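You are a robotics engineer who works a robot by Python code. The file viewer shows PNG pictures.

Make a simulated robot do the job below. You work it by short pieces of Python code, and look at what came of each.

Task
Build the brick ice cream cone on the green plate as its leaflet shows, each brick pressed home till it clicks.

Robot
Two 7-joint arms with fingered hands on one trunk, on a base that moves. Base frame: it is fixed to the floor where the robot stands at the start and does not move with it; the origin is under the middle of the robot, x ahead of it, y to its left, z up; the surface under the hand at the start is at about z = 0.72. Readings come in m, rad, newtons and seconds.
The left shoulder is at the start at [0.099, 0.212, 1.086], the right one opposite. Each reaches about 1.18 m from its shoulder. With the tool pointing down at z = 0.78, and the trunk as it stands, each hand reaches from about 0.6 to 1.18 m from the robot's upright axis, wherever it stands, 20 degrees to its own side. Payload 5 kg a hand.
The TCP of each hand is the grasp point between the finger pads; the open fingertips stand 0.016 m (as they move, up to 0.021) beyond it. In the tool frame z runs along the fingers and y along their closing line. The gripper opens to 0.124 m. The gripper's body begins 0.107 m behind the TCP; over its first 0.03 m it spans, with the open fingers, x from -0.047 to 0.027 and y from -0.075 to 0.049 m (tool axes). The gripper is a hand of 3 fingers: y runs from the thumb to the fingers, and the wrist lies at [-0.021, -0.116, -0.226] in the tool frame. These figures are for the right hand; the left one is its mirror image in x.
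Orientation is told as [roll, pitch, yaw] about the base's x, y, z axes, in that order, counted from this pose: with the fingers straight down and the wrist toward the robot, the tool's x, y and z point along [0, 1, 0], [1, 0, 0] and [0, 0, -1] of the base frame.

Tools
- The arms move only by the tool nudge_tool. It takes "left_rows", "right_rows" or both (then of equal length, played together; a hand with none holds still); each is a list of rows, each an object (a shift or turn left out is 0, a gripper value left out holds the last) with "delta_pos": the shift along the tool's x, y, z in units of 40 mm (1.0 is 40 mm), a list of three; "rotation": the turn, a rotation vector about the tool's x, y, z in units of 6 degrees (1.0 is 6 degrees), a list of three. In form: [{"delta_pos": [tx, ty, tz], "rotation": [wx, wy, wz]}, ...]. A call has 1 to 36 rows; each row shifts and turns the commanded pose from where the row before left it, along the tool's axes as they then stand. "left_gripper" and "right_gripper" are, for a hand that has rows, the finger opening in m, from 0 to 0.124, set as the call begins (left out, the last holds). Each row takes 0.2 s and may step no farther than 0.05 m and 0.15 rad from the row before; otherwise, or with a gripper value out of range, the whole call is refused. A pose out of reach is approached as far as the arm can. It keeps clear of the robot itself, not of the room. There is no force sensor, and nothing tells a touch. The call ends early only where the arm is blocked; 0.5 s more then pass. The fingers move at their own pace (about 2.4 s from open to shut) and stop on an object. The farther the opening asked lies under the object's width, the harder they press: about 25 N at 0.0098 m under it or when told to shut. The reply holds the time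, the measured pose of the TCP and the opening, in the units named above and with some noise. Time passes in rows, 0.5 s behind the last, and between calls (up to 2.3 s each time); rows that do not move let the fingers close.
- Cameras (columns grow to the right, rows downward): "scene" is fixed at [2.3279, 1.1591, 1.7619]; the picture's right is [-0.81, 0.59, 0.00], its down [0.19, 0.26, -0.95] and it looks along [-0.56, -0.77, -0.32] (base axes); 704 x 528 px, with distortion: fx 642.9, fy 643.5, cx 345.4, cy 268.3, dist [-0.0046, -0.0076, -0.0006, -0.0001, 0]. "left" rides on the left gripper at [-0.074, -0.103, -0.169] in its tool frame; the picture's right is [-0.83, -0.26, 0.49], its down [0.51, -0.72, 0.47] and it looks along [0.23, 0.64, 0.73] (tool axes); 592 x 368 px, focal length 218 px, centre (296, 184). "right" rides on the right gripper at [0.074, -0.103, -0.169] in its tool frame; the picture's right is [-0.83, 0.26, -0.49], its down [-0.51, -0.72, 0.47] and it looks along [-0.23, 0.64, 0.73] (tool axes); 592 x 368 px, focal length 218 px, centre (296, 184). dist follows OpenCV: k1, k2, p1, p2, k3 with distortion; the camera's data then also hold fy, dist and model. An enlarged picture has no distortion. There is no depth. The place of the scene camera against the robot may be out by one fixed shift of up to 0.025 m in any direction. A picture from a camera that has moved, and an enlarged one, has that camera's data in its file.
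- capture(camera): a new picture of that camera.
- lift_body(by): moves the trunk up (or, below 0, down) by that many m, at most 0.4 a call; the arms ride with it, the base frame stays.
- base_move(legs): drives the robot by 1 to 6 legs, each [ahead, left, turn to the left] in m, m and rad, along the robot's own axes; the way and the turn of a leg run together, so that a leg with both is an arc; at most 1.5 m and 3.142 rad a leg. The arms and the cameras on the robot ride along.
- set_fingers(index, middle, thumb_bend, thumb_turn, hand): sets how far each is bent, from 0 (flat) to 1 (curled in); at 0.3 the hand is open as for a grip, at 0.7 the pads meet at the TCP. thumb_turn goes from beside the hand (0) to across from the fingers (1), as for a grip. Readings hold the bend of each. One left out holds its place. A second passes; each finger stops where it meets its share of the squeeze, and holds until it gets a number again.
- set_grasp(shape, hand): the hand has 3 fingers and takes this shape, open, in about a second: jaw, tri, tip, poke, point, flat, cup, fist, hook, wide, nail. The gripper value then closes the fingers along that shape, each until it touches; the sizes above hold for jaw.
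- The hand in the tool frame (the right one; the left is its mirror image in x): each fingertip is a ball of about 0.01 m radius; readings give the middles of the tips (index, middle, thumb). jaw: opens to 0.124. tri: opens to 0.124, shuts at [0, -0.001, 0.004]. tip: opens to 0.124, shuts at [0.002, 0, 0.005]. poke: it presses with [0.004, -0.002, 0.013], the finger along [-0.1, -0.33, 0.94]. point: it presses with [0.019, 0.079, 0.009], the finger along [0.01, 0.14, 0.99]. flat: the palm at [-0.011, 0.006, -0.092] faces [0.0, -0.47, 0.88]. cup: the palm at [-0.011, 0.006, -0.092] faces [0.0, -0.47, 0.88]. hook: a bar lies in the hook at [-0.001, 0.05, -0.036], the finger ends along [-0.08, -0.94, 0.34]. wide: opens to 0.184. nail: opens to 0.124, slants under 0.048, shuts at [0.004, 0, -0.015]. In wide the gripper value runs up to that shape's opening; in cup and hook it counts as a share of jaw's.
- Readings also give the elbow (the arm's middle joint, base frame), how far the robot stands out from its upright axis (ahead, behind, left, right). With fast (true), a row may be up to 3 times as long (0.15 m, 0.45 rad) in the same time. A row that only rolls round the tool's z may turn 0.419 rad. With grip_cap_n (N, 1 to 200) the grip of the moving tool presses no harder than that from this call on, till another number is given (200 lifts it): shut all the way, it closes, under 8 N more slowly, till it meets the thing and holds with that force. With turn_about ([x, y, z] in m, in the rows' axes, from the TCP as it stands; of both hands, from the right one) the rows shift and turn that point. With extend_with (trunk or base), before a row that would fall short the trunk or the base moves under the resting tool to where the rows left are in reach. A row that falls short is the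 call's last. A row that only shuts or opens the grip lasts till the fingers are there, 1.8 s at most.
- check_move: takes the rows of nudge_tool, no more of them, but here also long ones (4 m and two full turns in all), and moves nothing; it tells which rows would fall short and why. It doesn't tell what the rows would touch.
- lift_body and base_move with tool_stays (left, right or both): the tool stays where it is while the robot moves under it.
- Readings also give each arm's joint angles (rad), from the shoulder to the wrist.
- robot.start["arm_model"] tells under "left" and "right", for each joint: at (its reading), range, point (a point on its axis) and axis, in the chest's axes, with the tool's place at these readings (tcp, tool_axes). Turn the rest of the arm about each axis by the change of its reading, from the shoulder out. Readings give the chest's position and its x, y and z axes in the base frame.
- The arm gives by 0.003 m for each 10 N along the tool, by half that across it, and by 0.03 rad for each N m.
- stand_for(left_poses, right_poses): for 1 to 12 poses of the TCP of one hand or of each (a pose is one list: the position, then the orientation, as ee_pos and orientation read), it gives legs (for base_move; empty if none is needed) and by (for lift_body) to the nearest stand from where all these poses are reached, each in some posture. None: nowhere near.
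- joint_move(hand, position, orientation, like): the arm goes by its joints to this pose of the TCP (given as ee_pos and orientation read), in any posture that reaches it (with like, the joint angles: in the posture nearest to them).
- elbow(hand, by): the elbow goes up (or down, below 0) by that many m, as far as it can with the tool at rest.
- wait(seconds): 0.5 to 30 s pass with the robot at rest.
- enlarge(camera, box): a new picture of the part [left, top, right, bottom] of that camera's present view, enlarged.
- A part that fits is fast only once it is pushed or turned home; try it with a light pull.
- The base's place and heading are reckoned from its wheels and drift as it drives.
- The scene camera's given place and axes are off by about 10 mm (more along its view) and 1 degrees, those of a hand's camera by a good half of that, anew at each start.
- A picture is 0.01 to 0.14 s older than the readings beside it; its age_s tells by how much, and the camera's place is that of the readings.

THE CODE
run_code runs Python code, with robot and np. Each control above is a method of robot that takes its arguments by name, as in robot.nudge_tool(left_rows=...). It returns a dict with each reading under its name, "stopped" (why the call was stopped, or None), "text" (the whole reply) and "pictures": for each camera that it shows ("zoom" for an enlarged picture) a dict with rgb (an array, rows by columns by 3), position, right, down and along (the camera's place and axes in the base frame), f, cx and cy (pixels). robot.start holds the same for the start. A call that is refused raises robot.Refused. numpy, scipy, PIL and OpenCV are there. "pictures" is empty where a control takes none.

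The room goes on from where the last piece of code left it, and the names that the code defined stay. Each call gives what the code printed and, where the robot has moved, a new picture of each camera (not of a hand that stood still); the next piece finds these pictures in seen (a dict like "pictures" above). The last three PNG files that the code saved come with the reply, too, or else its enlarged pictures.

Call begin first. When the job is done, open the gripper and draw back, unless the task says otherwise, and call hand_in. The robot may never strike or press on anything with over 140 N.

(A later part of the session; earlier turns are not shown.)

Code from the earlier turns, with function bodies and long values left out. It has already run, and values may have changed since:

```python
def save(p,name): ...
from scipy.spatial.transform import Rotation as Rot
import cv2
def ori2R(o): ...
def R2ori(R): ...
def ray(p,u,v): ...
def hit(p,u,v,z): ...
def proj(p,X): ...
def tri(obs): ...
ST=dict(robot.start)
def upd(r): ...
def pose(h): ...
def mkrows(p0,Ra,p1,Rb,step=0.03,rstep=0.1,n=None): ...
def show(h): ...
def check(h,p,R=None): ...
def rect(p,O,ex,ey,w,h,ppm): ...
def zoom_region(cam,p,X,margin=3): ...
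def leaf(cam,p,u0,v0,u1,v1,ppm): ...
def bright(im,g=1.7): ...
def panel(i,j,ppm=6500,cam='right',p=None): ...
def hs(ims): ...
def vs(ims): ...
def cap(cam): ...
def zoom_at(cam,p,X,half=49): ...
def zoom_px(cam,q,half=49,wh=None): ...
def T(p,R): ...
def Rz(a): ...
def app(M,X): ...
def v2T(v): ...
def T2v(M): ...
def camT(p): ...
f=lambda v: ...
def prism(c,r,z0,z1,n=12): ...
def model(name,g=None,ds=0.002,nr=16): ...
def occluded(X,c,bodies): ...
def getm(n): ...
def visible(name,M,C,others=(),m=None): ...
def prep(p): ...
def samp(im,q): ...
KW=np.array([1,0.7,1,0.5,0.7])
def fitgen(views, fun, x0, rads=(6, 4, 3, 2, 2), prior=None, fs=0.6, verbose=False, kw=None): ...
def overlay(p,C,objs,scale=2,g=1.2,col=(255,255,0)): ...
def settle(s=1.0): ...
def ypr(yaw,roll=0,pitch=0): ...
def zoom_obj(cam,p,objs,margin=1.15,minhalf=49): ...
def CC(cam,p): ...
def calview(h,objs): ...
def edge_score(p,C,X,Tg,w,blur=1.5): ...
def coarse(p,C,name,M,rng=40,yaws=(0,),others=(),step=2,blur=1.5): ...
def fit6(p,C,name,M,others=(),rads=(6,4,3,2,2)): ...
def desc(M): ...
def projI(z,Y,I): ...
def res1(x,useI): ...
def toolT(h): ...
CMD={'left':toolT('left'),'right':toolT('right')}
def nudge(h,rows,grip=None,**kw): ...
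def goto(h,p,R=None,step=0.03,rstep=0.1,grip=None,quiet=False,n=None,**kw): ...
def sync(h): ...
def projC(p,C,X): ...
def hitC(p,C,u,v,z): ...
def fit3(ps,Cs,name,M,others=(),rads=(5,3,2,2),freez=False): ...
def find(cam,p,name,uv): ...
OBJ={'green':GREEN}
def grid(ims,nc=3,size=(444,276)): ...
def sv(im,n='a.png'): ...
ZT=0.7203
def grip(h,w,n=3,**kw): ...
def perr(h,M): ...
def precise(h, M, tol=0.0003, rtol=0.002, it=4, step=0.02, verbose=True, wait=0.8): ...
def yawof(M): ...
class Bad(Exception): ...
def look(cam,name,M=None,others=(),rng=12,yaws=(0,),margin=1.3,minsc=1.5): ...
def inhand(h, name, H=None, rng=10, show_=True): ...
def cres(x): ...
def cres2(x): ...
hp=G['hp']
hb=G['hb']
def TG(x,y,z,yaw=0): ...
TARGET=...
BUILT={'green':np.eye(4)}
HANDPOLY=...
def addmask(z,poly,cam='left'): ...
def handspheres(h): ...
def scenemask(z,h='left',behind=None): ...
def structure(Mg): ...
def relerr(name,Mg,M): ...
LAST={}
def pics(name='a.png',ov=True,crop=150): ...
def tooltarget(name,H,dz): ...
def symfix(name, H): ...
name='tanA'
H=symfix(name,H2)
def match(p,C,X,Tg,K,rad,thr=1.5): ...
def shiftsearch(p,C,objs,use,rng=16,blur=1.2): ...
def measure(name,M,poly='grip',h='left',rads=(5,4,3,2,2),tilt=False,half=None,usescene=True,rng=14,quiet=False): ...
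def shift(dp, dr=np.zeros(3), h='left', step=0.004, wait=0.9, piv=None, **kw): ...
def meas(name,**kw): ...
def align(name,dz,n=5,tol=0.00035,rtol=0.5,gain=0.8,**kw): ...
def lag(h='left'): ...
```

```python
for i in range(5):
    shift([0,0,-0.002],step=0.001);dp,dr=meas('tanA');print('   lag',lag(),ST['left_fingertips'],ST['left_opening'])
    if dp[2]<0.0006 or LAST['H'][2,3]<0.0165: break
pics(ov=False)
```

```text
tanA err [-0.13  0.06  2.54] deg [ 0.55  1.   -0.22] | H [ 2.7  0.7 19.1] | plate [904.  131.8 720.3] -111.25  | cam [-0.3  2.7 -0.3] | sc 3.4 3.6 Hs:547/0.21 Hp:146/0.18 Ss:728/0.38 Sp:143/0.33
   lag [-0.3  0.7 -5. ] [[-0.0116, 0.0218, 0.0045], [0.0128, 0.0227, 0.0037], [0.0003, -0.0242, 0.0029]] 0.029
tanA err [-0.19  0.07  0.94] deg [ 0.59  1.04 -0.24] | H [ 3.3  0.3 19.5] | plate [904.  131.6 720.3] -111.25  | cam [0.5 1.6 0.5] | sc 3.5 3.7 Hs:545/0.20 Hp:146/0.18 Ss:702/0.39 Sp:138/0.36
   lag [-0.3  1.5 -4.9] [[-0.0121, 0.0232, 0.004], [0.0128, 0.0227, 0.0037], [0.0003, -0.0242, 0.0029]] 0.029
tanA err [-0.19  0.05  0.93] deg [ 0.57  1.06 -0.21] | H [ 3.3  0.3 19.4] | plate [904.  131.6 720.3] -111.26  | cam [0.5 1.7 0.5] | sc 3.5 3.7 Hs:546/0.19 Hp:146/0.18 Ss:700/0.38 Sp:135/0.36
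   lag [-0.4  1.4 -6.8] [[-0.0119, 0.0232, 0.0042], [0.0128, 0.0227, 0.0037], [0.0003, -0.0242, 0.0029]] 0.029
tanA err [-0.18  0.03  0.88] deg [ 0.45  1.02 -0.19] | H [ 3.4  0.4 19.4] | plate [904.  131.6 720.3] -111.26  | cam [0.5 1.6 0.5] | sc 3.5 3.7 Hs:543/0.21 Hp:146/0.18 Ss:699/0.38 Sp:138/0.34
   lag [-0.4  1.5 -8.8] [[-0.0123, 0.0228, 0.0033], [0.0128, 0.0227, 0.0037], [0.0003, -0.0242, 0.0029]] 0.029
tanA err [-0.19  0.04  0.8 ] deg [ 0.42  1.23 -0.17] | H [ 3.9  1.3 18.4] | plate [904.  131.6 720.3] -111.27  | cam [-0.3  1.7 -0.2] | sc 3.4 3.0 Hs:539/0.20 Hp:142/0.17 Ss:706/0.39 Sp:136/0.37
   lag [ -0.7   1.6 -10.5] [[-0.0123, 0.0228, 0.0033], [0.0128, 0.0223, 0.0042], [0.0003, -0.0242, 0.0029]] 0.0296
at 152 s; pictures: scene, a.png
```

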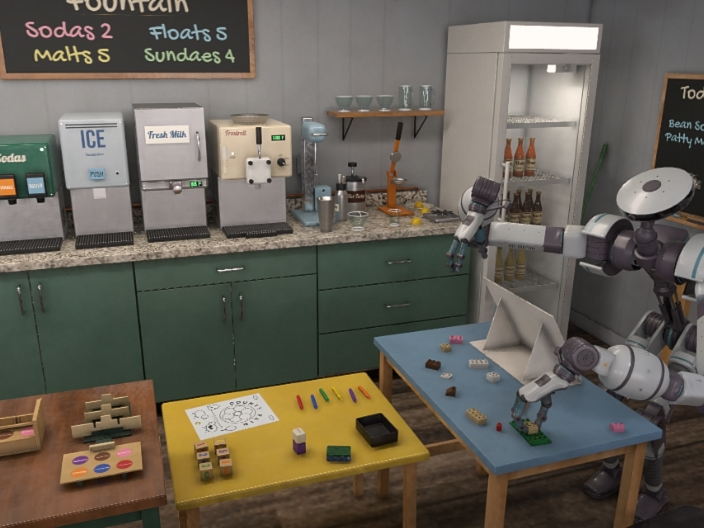

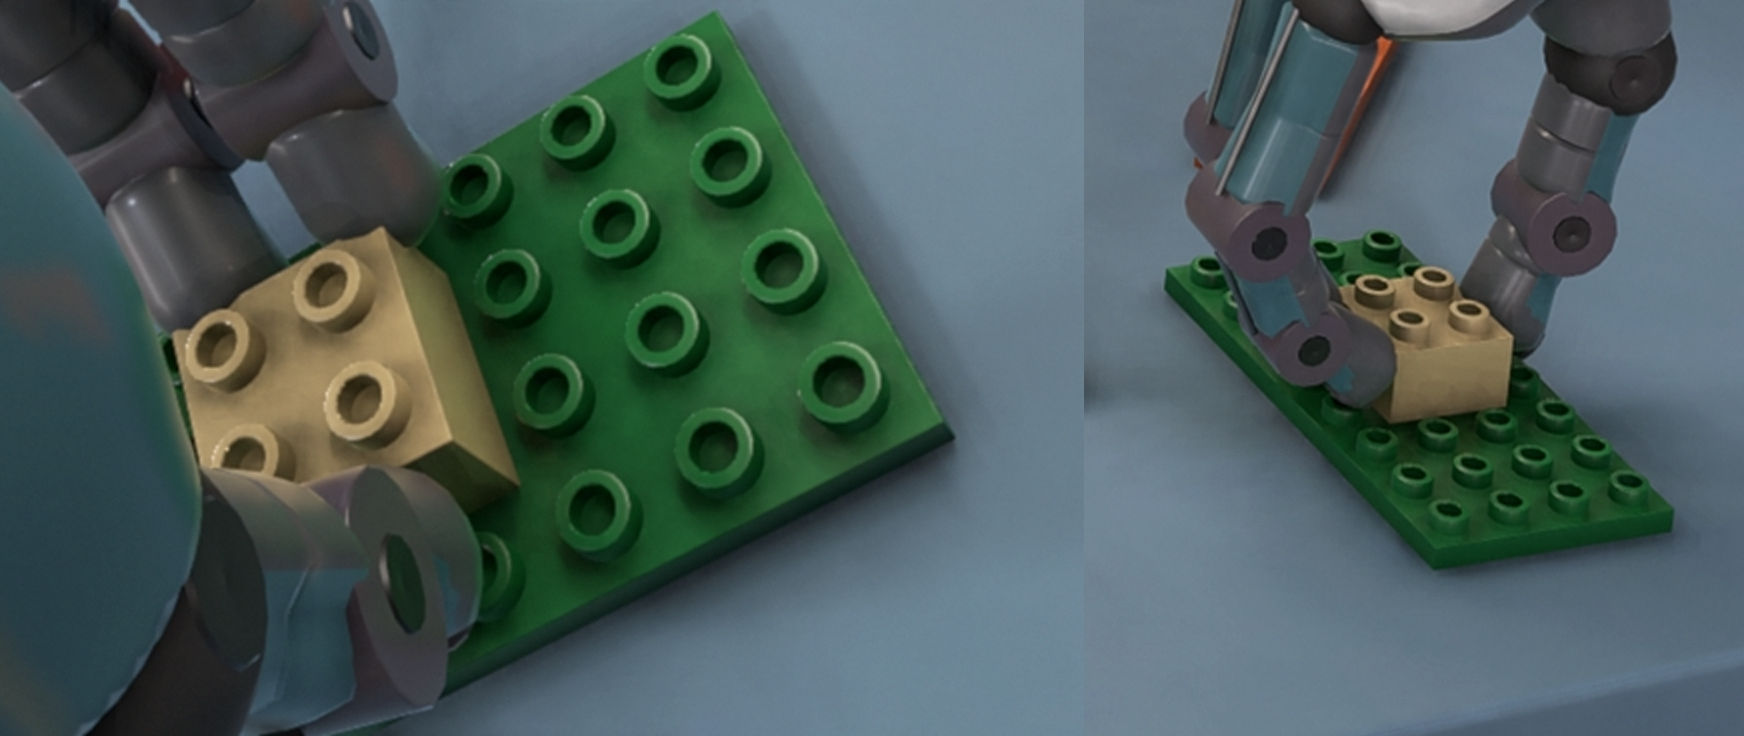

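```python
shift([0,0,0.009],step=0.003);meas('tanA');print(lag())
Mp=LAST['M']
grip('left',0.052,3);settle(0.5)
shift([0,0,0.03],step=0.006);
measure('tanA',Mp,poly='open');pics(ov=True)
Mp=LAST['M']
shift([0,0,0.03],step=0.01)
upd(robot.set_grasp(shape='poke',hand='left'));settle();print(ST['left_fingertips'],ST['left_opening'],lag())
```

```text
tanA err [-0.2   0.07  0.78] deg [ 0.39  1.28 -0.14] | H [ 3.8  1.4 18.8] | plate [904.  131.6 720.3] -111.25  | cam [-0.4  1.7 -0.2] | sc 3.5 3.7 Hs:543/0.21 Hp:145/0.20 Ss:712/0.38 Sp:173/0.37
[-0.6  1.7 -1.8]
tanA err [-0.16  0.18  0.77] deg [ 0.75  1.32 -0.1 ] | H [ 3.3  1.6 46.9] | plate [904.  131.6 720.3] -111.25  | cam [-1.2  1.3  0.2] | sc 3.3 3.7 Hs:674/0.25 Hp:218/0.24 Ss:855/0.35 Sp:214/0.38
[[-0.0047, 0.0014, 0.0039], [0.013, -0.0037, -0.0579], [-0.0082, -0.0047, -0.0507]] 0.0 [0.  1.  0.4]
at 163 s; pictures: scene, left, a.png
```

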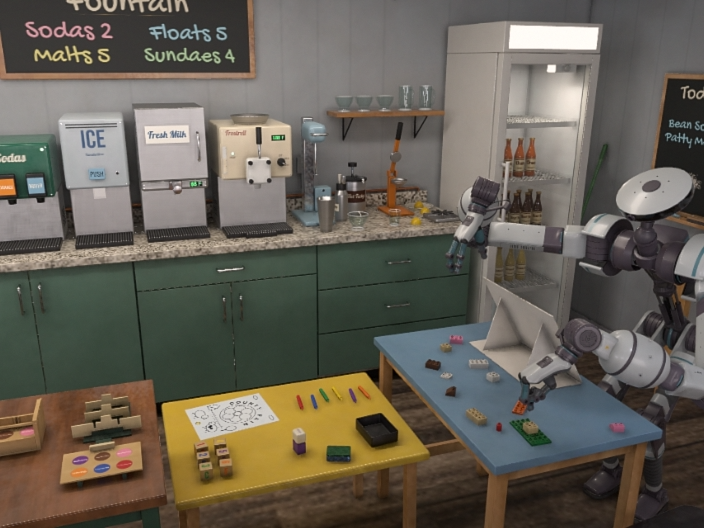

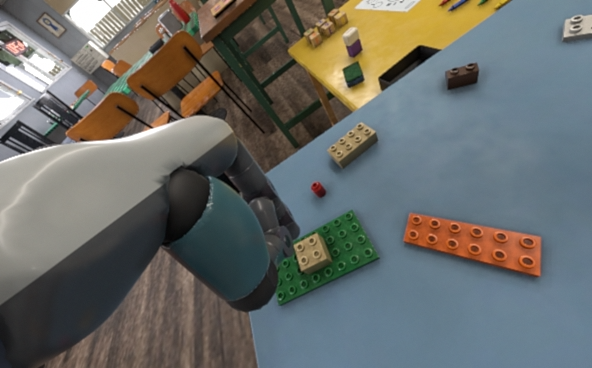

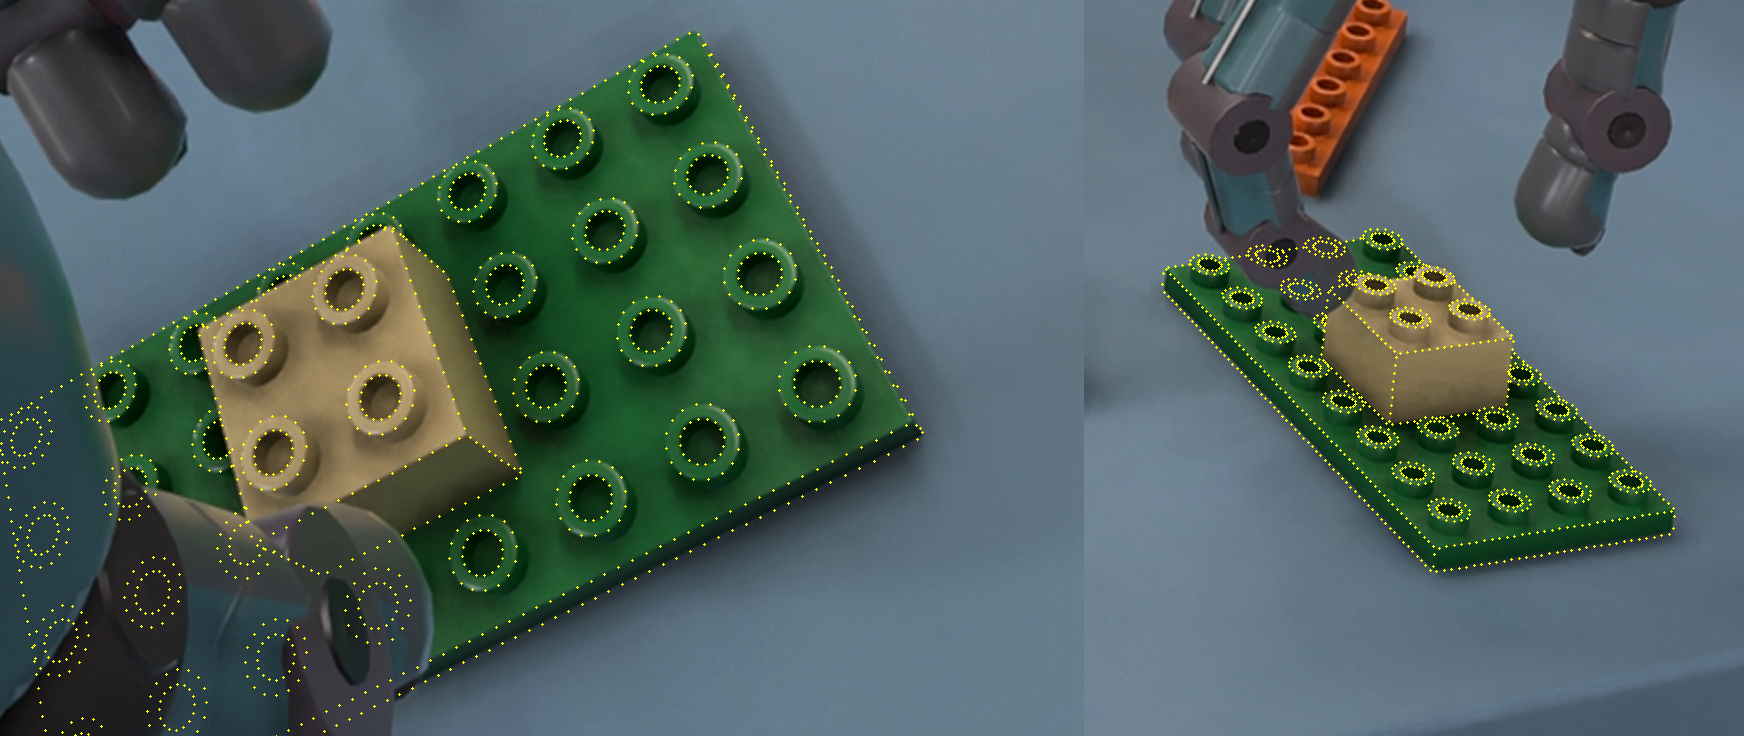

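```python
HANDPOLY['poke']=np.array([(0,155),(150,131),(190,113),(227,117),(243,140),(268,175),(290,208),(303,232),(296,245),(292,258),(282,268),(282,295),(268,312),(245,313),(225,303),(170,251),(122,293),(44,368),(0,368)],float)
def handspheres(h):
    tips=np.array(ST[h+'_fingertips']);out=[];shp=ST[h+'_shape']
    for k,t in enumerate(tips):
        if k==1 and shp in('tip','nail','poke'): continue
        if k==2 and shp=='poke': continue
        if k<2: ch=[t,t+[0,0.016,-0.02],np.array([t[0],t[1]*0.6+0.038,-0.05]),np.array([t[0],0.045,-0.10])]
        else: ch=[t,t+[0,-0.012,-0.03],np.array([0,-0.048,-0.07]),np.array([0,-0.05,-0.11])]
        for j in range(3):
            for s in np.linspace(0,1,5)[:-1]: out.append(np.r_[ch[j]*(1-s)+ch[j+1]*s,0.0105 if (j==0 and s<0.6) else 0.015])
    return np.array(out)
POKE=np.array([-0.004,0.001,0.0035])
def poke_to(Xp,h='left',R=None,step=0.01):
    # bring the ball's middle to Xp (plate frame), using the last camera correction
    R=ypr(yawof(OBJ['green'])+90) if R is None else R
    off=LAST['tool'][:3,3]-LAST['rawtool'] if 'rawtool' in LAST else np.zeros(3)
    X=app(OBJ['green'],Xp)-R@POKE-off
    precise(h,T(X,R),it=2,step=step,verbose=False)
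_measure=measure
def measure(name,M,**kw):
    r=_measure(name,M,**kw);LAST['rawtool']=toolT(kw.get('h','left'))[:3,3];return r
measure('tanA',Mp,poly='poke')
top=hp+hb
poke_to([0,0,top+0.018]);measure('tanA',LAST['M'],poly='poke');pics(ov=False)
print('ball in plate frame',app(np.linalg.inv(OBJ['green'])@LAST['tool'],POKE)*1000,lag())
```

```text
tanA err [-0.15  0.14  0.79] deg [ 0.59  1.26 -0.14] | H [ 5.   0.1 75.9] | plate [904.  131.6 720.3] -111.26  | cam [-1.1  0.8 -0.8] | sc 3.5 3.7 Hs:838/0.21 Hp:245/0.19 Ss:966/0.35 Sp:232/0.37
tanA err [-0.1   0.11  0.79] deg [ 0.54  1.29 -0.16] | H [-3.   2.6 38.7] | plate [904.  131.7 720.3] -111.28  | cam [-1.1  1.9 -0.1] | sc 3.4 3.9 Hs:693/0.26 Hp:161/0.15 Ss:910/0.34 Sp:191/0.51
ball in plate frame [ 0.829  -1.6686 42.3828] [-0.8  2.3  2.1]
at 166 s; pictures: scene, left, a.png
```

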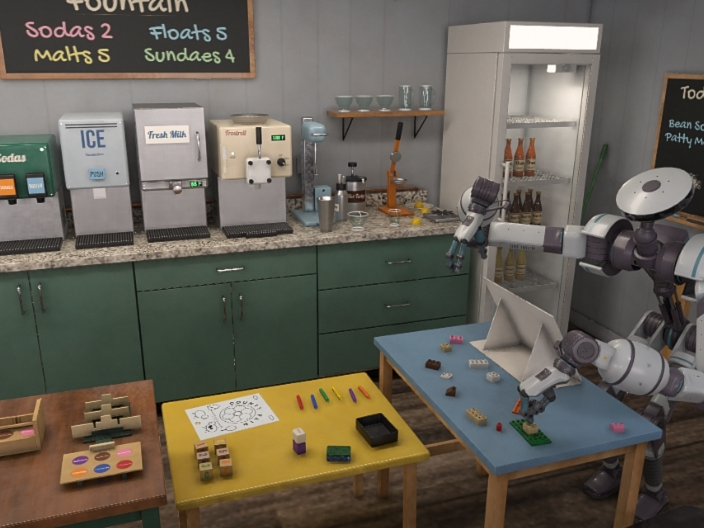

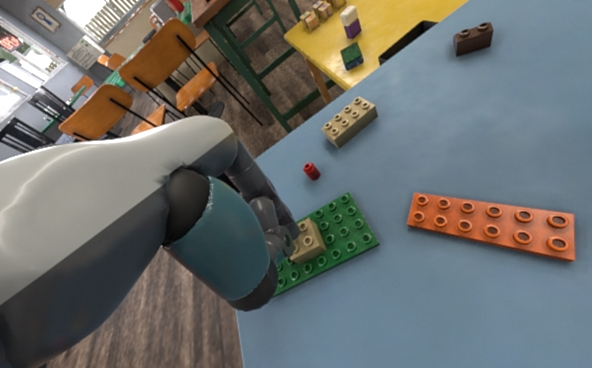

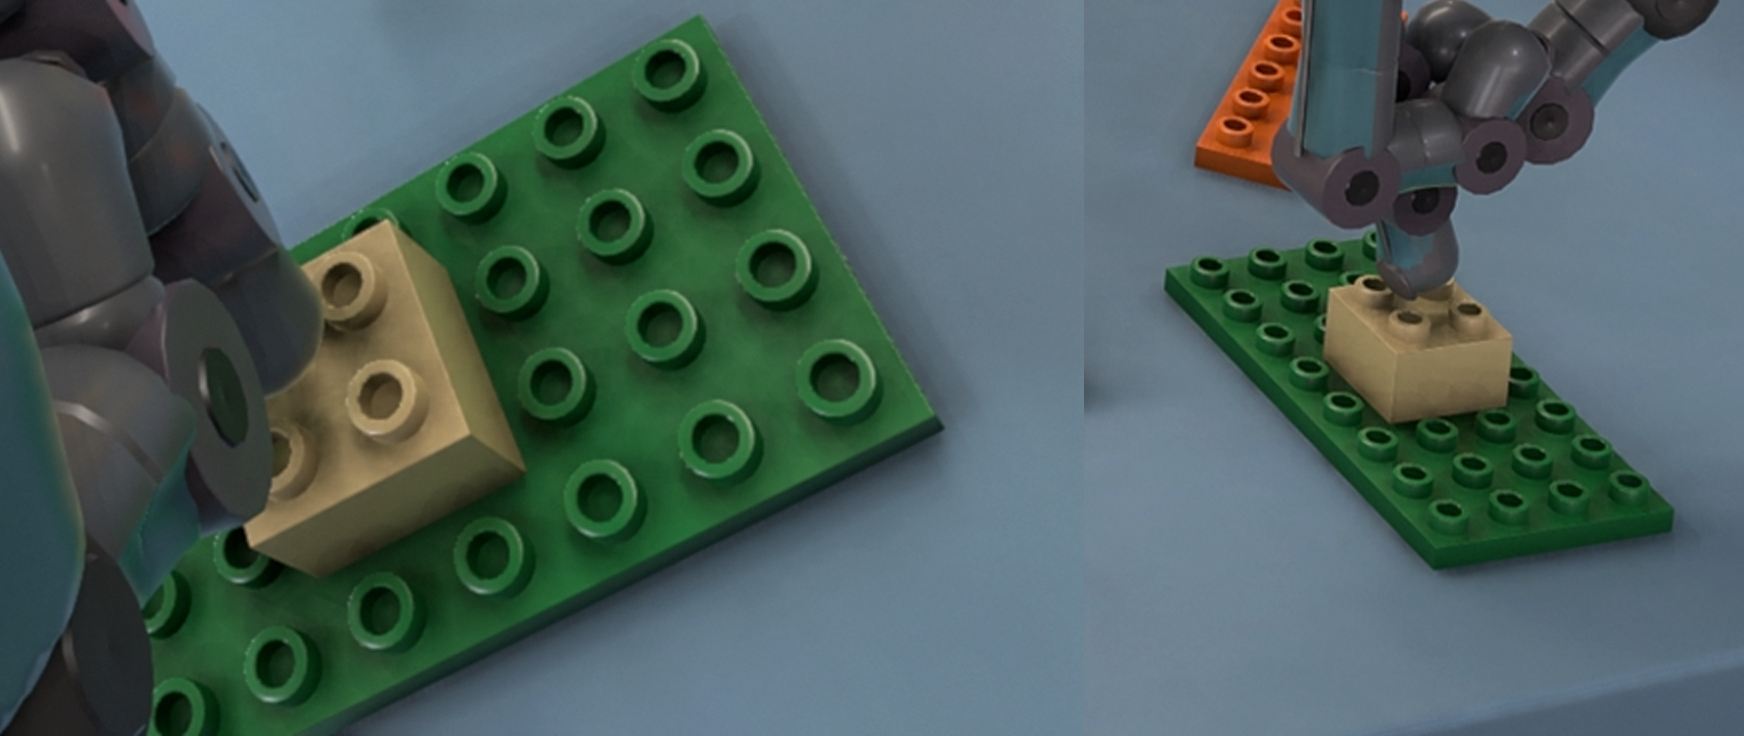

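```python
def ball(): return app(np.linalg.inv(OBJ['green'])@LAST['tool'],POKE)
b=ball();shift([-b[0]*0.8,-b[1]*0.8,-0.002]);measure('tanA',LAST['M'],poly='poke');print('   ball',ball()*1000,lag())
for i in range(8):
    shift([0,0,-0.0025],step=0.00125,wait=0.5);dp,dr=measure('tanA',LAST['M'],poly='poke');print('   ball',(ball()*1000).round(1),lag(),ST['left_fingertips'][0])
    if lag()[2]<-10: break
pics(ov=False)
```

```text
tanA err [-0.08  0.12  0.89] deg [ 0.69  1.31 -0.23] | H [-5.7 -1.2 39.8] | plate [904.  131.7 720.3] -111.3  | cam [-0.2  1.8 -0.2] | sc 3.5 4.0 Hs:692/0.26 Hp:165/0.16 Ss:906/0.34 Sp:189/0.49
   ball [-1.8922  2.1857 43.5802] [ 1.1  0.7 -1.2]
tanA err [-0.1   0.16  0.93] deg [ 0.82  1.4  -0.22] | H [-5.6 -1.2 36.1] | plate [904.  131.7 720.3] -111.29  | cam [-0.3  1.5 -0.5] | sc 3.5 3.9 Hs:689/0.25 Hp:157/0.18 Ss:890/0.35 Sp:177/0.51
   ball [-1.8  2.2 39.9] [ 1.3  0.7 -0.3] [-0.0047, 0.0014, 0.0039]
tanA err [-0.06  0.13  0.92] deg [ 0.54  1.28 -0.18] | H [-6.4 -1.5 34.9] | plate [904.  131.7 720.3] -111.3  | cam [ 0.1  2.5 -1.2] | sc 3.5 3.8 Hs:692/0.25 Hp:154/0.16 Ss:889/0.34 Sp:168/0.48
   ball [-2.5  2.4 38.7] [ 1.   0.6 -2.3] [-0.0047, 0.0014, 0.0039]
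tanA err [-0.09  0.08  0.33] deg [-0.98  0.24 -0.12] | H [-4.5 -1.7 35.6] | plate [904.  131.7 720.3] -111.29  | cam [ 0.3  1.4 -0.2] | sc 3.5 3.7 Hs:678/0.25 Hp:150/0.16 Ss:882/0.34 Sp:176/0.46
   ball [-0.7  2.5 38.9] [ 0.1  1.1 -4. ] [-0.0051, 0.0016, 0.0037]
tanA err [-0.11  0.09  0.32] deg [-0.9   0.27 -0.12] | H [-4.5 -2.  35.6] | plate [904.  131.7 720.3] -111.29  | cam [ 0.5  1.5 -0.3] | sc 3.5 3.8 Hs:678/0.26 Hp:150/0.16 Ss:885/0.34 Sp:171/0.50
   ball [-0.7  2.7 38.9] [-0.   1.1 -6.5] [-0.0051, 0.0016, 0.0037]
tanA err [-0.11  0.1   0.27] deg [-0.64  0.25 -0.11] | H [-4.1 -0.4 35.3] | plate [904.  131.7 720.3] -111.3  | cam [-1.3  1.8 -0.7] | sc 3.4 3.7 Hs:683/0.24 Hp:152/0.17 Ss:888/0.34 Sp:170/0.50
   ball [-0.3  1.  38.5] [-0.1  0.9 -9.1] [-0.0039, 0.0009, 0.0039]
tanA err [-0.08  0.12 -0.  ] deg [ 0.26  0.23 -0.03] | H [-4.6 -0.9 35.2] | plate [904.  131.6 720.3] -111.3  | cam [-1.3  1.7 -1. ] | sc 3.5 3.6 Hs:688/0.26 Hp:151/0.16 Ss:898/0.34 Sp:167/0.50
   ball [-0.7  1.5 38.2] [  0.4   0.5 -11.5] [-0.0047, -0.0006, 0.0037]
at 175 s; pictures: scene, left, a.png
```

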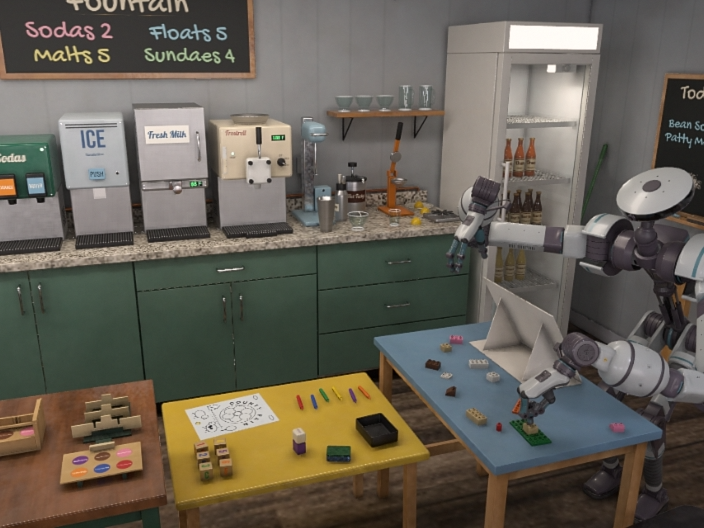

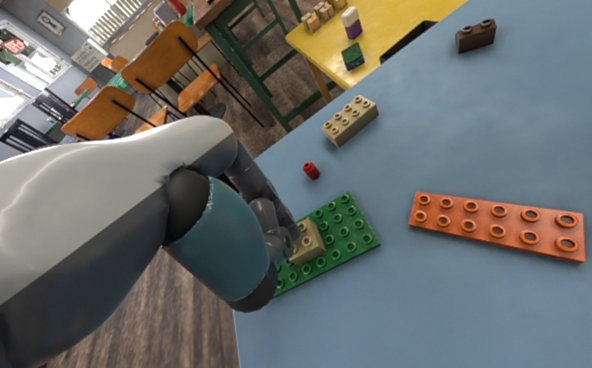

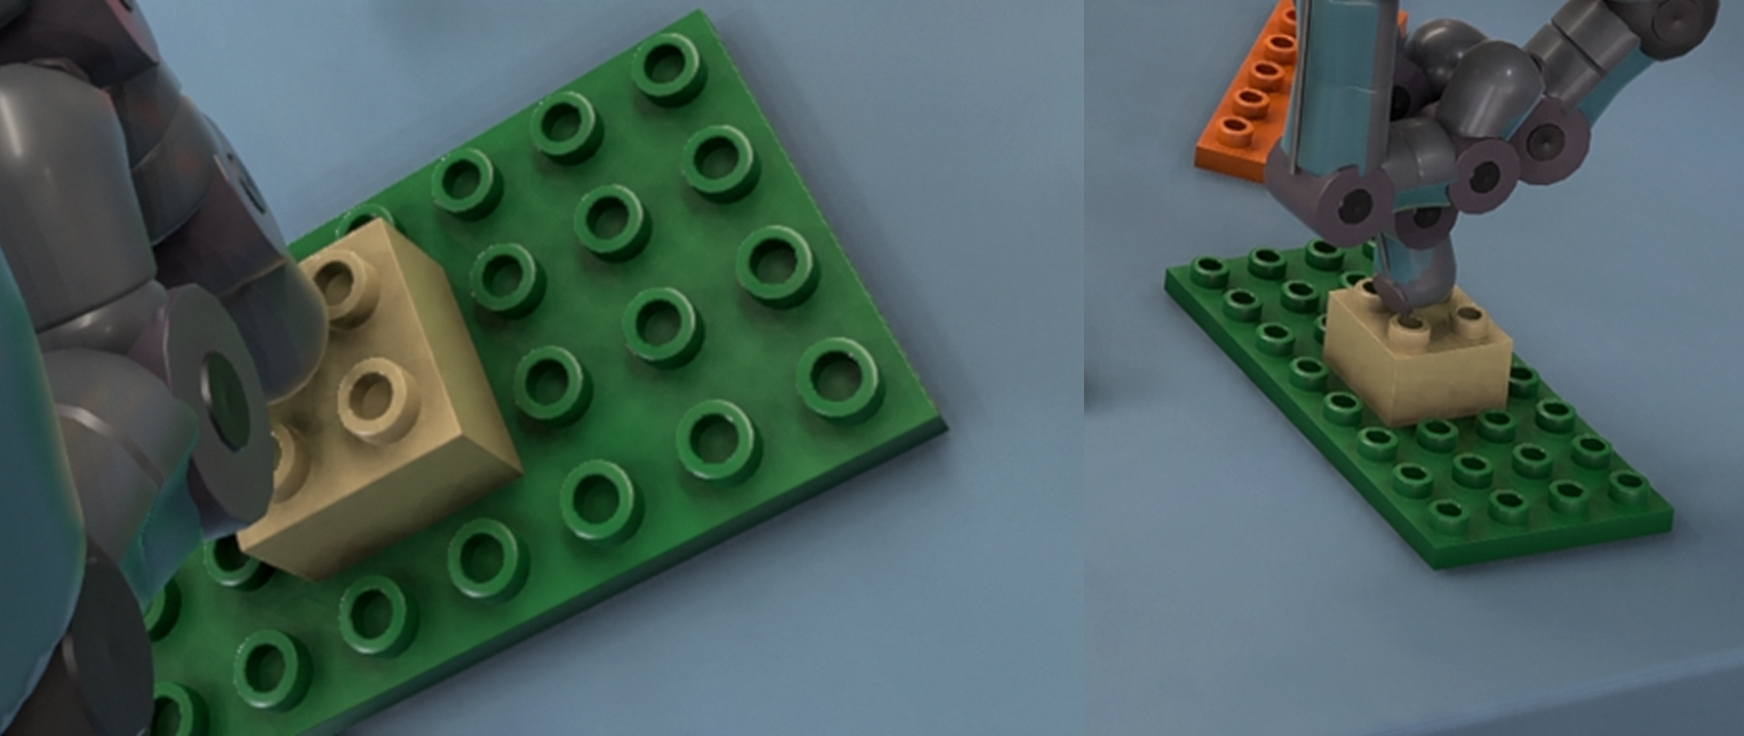

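```python
shift([0,-0.0005,-0.002],step=0.00125,wait=0.5);measure('tanA',LAST['M'],poly='poke');print('   ball',(ball()*1000).round(1),lag())
shift([0,0,0.02],step=0.005,wait=0);shift([0,0,0.035],step=0.012);measure('tanA',LAST['M'],poly='poke');pics()
BUILT['tanA']=TARGET['tanA']
```

```text
tanA err [-0.07  0.13  0.01] deg [ 0.3   0.21 -0.05] | H [-5.3 -1.3 34.9] | plate [904.  131.6 720.3] -111.3  | cam [ 0.2  1.5 -0.9] | sc 3.5 3.7 Hs:681/0.26 Hp:149/0.14 Ss:886/0.35 Sp:169/0.52
   ball [-1.4  1.9 37.8] [  0.6   1.1 -13.1]
tanA err [-0.14  0.13 -0.03] deg [0.25 0.19 0.07] | H [-3.9 -0.4 77.7] | plate [906.3 130.3 720.3] -111.31  | cam [0.6 1.2 0.2] | sc 3.3 3.7 Hs:917/0.22 Hp:252/0.20 Ss:976/0.34 Sp:225/0.36
at 179 s; pictures: scene, left, a.png
```

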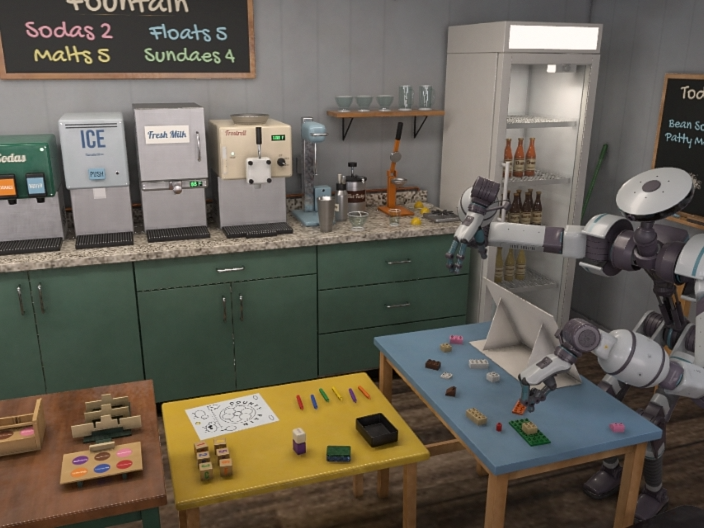

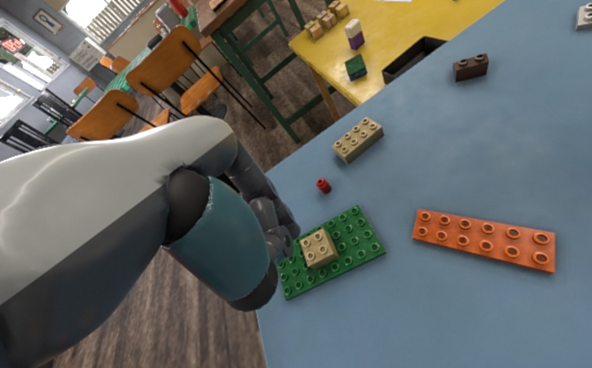

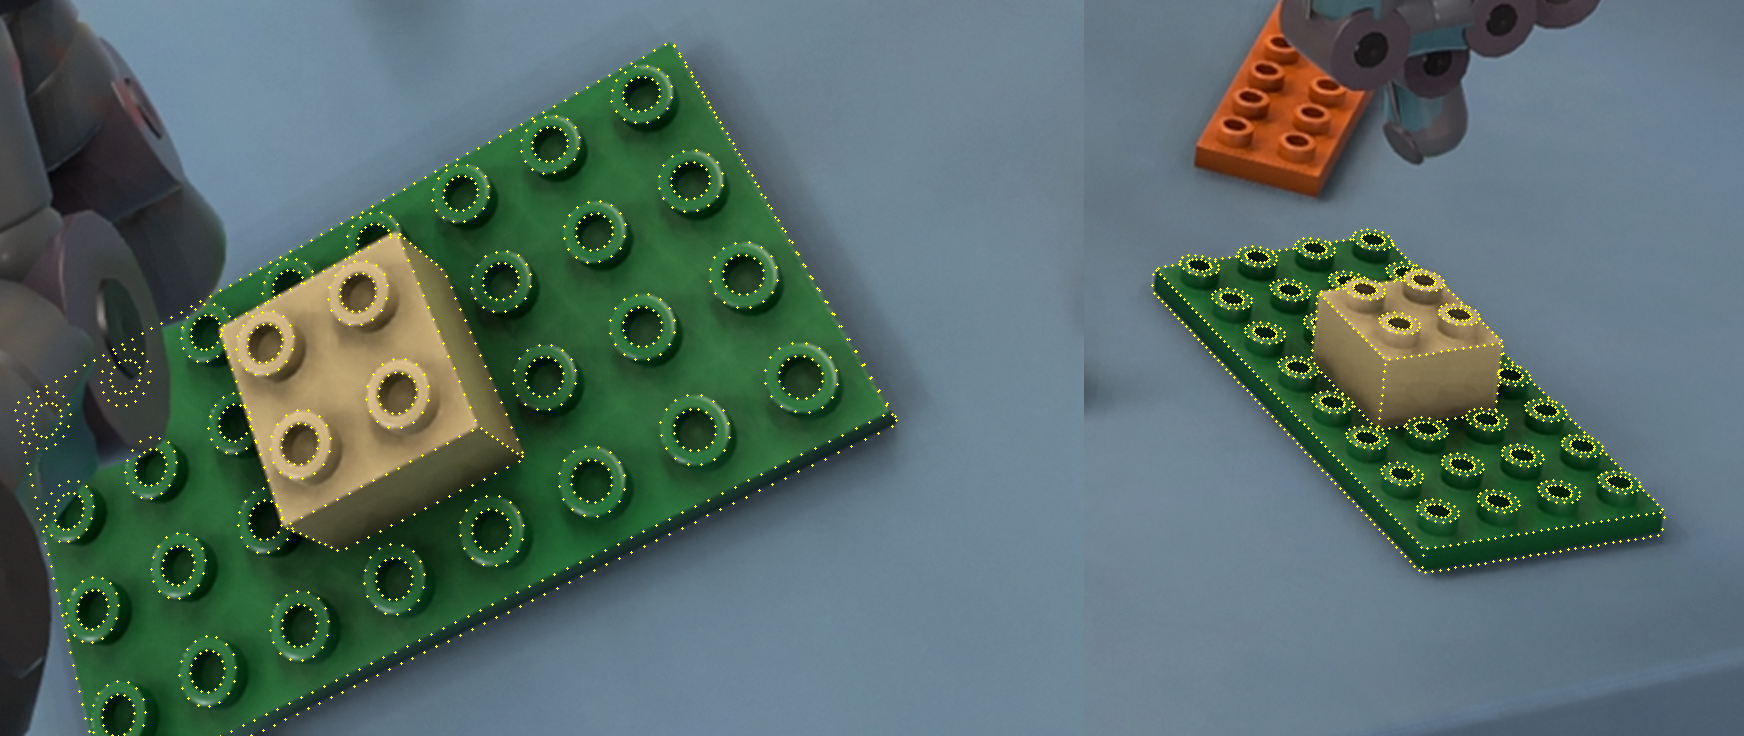

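```python
goto('left',[0.80,0.27,0.88],ypr(-21));upd(robot.set_grasp(shape='tri',hand='left'))
z=robot.enlarge(camera='scene',box=[460,275,600,400])['pictures']['zoom'];ZL=z
sv(cv2.resize(np.asarray(z['rgb']),None,fx=2,fy=2,interpolation=cv2.INTER_CUBIC))
AM=robot.start['arm_model']
def chestT():
    return T(ST['chest position'],np.array(ST['chest axes']).T)
def fk(h,q,Ch=None):
    a=AM[h];M=chestT() if Ch is None else Ch.copy();pts=[]
    for i in range(7):
        p=np.array(a['point'][i]);ax=np.array(a['axis'][i]);ax=ax/np.linalg.norm(ax);pts.append(app(M,p))
        R=Rot.from_rotvec(ax*(q[i]-a['at'][i])).as_matrix();M=M@T(p-R@p,R)
    return np.array(pts),M@T(a['tcp'],np.array(a['tool_axes']).T)
for h in('left','right'):
    pts,M=fk(h,ST[h+'_joint angles']);print(pts,desc(M),desc(toolT(h)),ST[h+'_elbow'])
```

```text
left pos [0.7994 0.2698 0.8803] ori [  0.3  -0.1 -21.1] open 0.0 t 181.3 stop None
[[0.0992 0.128  1.0864]
 [0.0992 0.2118 1.0864]
 [0.1742 0.3173 1.0243]
 [0.3792 0.5507 0.894 ]
 [0.4997 0.4952 0.9547]
 [0.6996 0.3309 1.107 ]
 [0.7306 0.3192 1.063 ]] [800.3  270.55 881.3 ] [-179.96   -0.35   68.84] [799.1 269.5 881. ] [-179.89   -0.17   68.8 ] [0.3781, 0.5498, 0.8932]
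[[ 0.0992 -0.1279  1.0864]
 [ 0.0992 -0.2116  1.0864]
 [ 0.1711 -0.3357  1.0808]
 [ 0.3648 -0.6112  1.0877]
 [ 0.4657 -0.5443  1.169 ]
 [ 0.6262 -0.3492  1.3313]
 [ 0.6513 -0.3493  1.2823]] [ 701.38 -328.9  1089.08] [-170.07    0.29   90.15] [ 702.1 -328.3 1089. ] [-170.09    0.28   90.16] [0.3652, -0.6089, 1.0895]
at 182 s; pictures: scene, left, a.png
```

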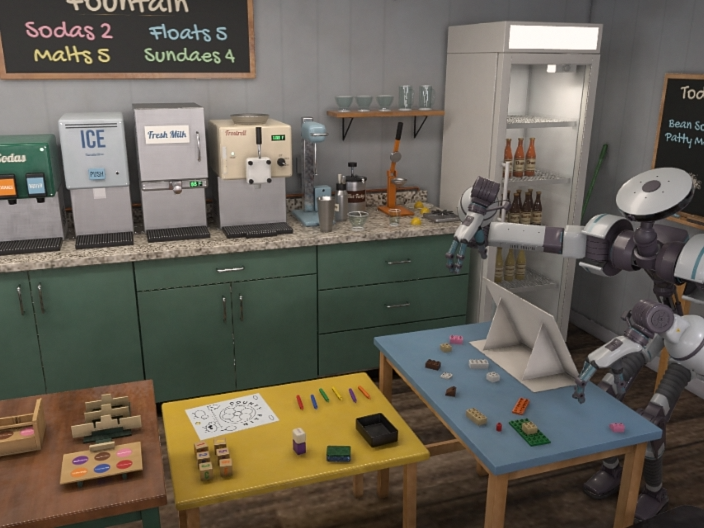

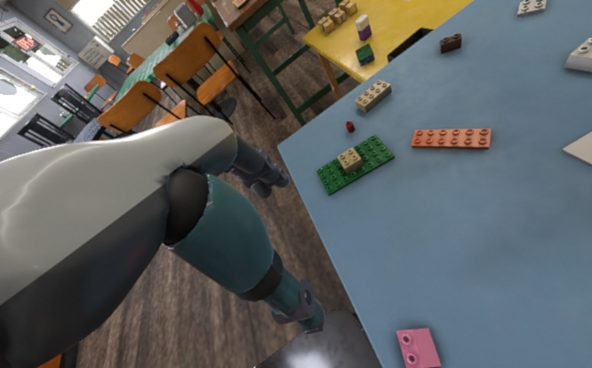

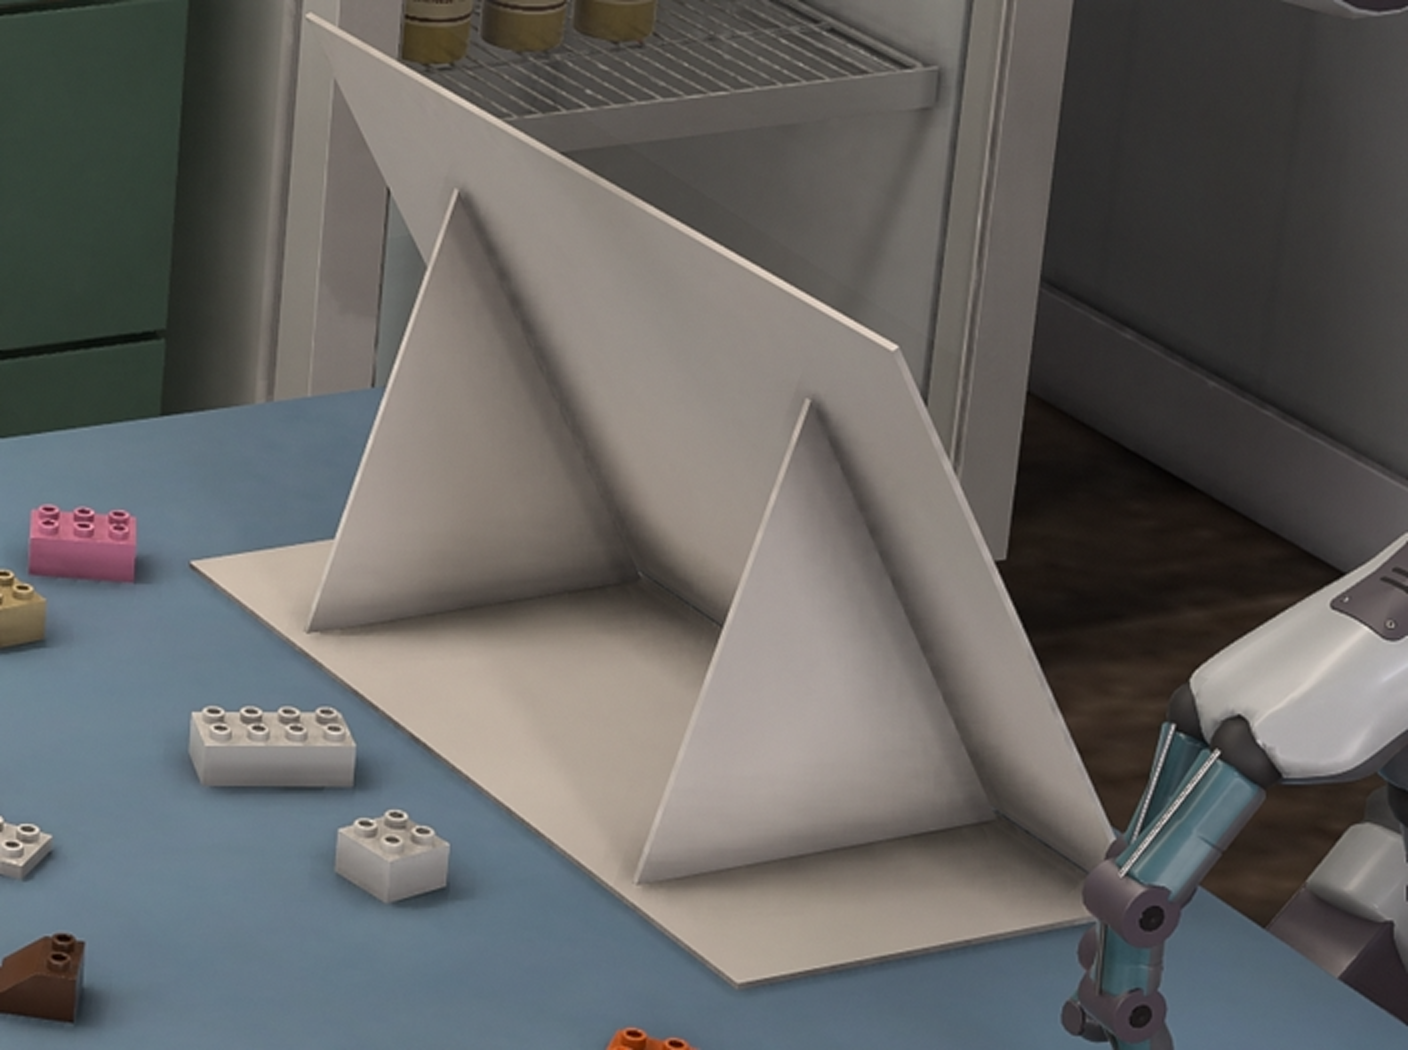

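```python
C=CC('scene',ZL);hz=lambda u,v,z=ZT+0.003: hitC(ZL,C,u/2,v/2,z)
FL=hz(738,983);FR=hz(191,564);g1r=hz(638,881);g1f=hz(998,816);g2r=hz(308,629);g2f=hz(640,577)
lx=(FR-FL)/np.linalg.norm(FR-FL);ln=np.array([-lx[1],lx[0],0])
def onplane(u,v,P0,n):
    o=C[:3,3];d=hitC(ZL,C,u/2,v/2,0)-o;return o+d*((P0-o)@n)/(d@n)
g1a=onplane(808,399,g1r,lx);g2a=onplane(457,189,g2r,lx);TLs=onplane(897,348,FL,lx);TRs=onplane(308,14,FR,lx)
print(FL,FR,lx,ln,np.linalg.norm(FR-FL));
for n_,X in dict(g1r=g1r,g1f=g1f,g2r=g2r,g2f=g2f,g1a=g1a,g2a=g2a,TL=TLs,TR=TRs).items(): print(n_,X,'u,n',((X-FL)@lx).round(3),((X-FL)@ln).round(3))
LEAF0=dict(FL=FL,FR=FR,TL=TLs,TR=TRs,img=ZL)
def tripts(a,b,c,n=30):
    return np.array([a+(b-a)*i/n+(c-a)*j/n for i in range(n+1) for j in range(n+1-i)])
dn=((g1f-g1r)@ln+(g2f-g2r)@ln)/2-0.008
BLs=FL+ln*dn;BRs=FR+ln*dn
LP=np.vstack([tripts(TLs,TRs,BLs,50),tripts(BRs,TRs,BLs,50),tripts(g1r,g1f,g1a),tripts(g2r,g2f,g2a),tripts(FL,FR,BLs),tripts(BRs,FR,BLs)])
from scipy.spatial import cKDTree
LT=cKDTree(LP)
def armspheres(h,q,Ch=None,op=0.055):
    pts,M=fk(h,q,Ch);s=1 if h=='right' else -1;out=[]
    def capsule(a,b,r0,r1,tag,n=10):
        for t in np.linspace(0,1,n): out.append((a*(1-t)+b*t,r0*(1-t)+r1*t,tag))
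    tl=lambda x,y,z: app(M,[s*x,y,z])
    capsule(pts[1],pts[3],0.085,0.075,'upper');capsule(pts[3],pts[5],0.08,0.05,'fore',14)
    capsule(pts[5],pts[5],0.065,0.065,'wrist',1);capsule(pts[5],tl(-0.01,-0.04,-0.13),0.05,0.045,'hand');capsule(tl(-0.01,-0.04,-0.13),tl(-0.005,0.03,-0.10),0.04,0.035,'palm')
    capsule(tl(0.074,-0.103,-0.169),tl(0.074,-0.103,-0.169),0.03,0.03,'cam',1);capsule(tl(0.074,-0.11,-0.185),pts[6],0.02,0.02,'cam')
    capsule(tl(0,0.05,-0.09),tl(0,op/2+0.015,-0.005),0.028,0.024,'fing');capsule(tl(0,-0.055,-0.09),tl(0,-op/2-0.012,0),0.02,0.014,'thumb')
    return out
def clearance(h,q=None,Ch=None):
    q=ST[h+'_joint angles'] if q is None else q
    sp=armspheres(h,q,Ch);d=LT.query(np.array([s[0] for s in sp]))[0]-np.array([s[1] for s in sp]);res={}
    for s,dd in zip(sp,d): res[s[2]]=min(res.get(s[2],9),round(float(dd),3))
    return res
print(clearance('right'),clearance('left'))
z=robot.enlarge(camera='scene',box=[430,150,704,430])['pictures']['zoom'];C=CC('scene',z);im=np.asarray(z['rgb']).copy();im=cv2.resize(im,None,fx=2,fy=2)
for h in('right','left'):
  for X,r,tag in armspheres(h,ST[h+'_joint angles'],op=0.124):
    q=projC(z,C,X[None])[0]*2;cv2.circle(im,(int(q[0]),int(q[1])),int(2*r*z['f']/((X-C[:3,3])@C[:3,2])),(255,255,0),1)
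sv(im)
```

```text
[ 0.6981 -0.0135  0.7233] [ 0.5795 -0.4124  0.7233] [-0.285  -0.9585  0.    ] [ 0.9585 -0.285   0.    ] 0.4161102669397405
g1r [ 0.6617 -0.0913  0.7233] u,n 0.085 -0.013
g1f [ 0.4932 -0.0413  0.7233] u,n 0.085 -0.188
g2r [ 0.5889 -0.3331  0.7233] u,n 0.337 -0.014
g2f [ 0.4224 -0.283   0.7233] u,n 0.337 -0.187
g1a [ 0.6067 -0.075   0.926 ] u,n 0.085 -0.07
g2a [ 0.5332 -0.3166  0.9257] u,n 0.337 -0.072
TL [ 0.6589 -0.0019  0.9841] u,n -0.0 -0.041
TR [ 0.5415 -0.4011  0.9851] u,n 0.416 -0.04
{'upper': 0.207, 'fore': 0.169, 'wrist': 0.288, 'hand': 0.222, 'palm': 0.227, 'cam': 0.261, 'fing': 0.178, 'thumb': 0.133} {'upper': 0.436, 'fore': 0.307, 'wrist': 0.292, 'hand': 0.271, 'palm': 0.275, 'cam': 0.219, 'fing': 0.288, 'thumb': 0.285}
at 184 s; pictures: a.png
```

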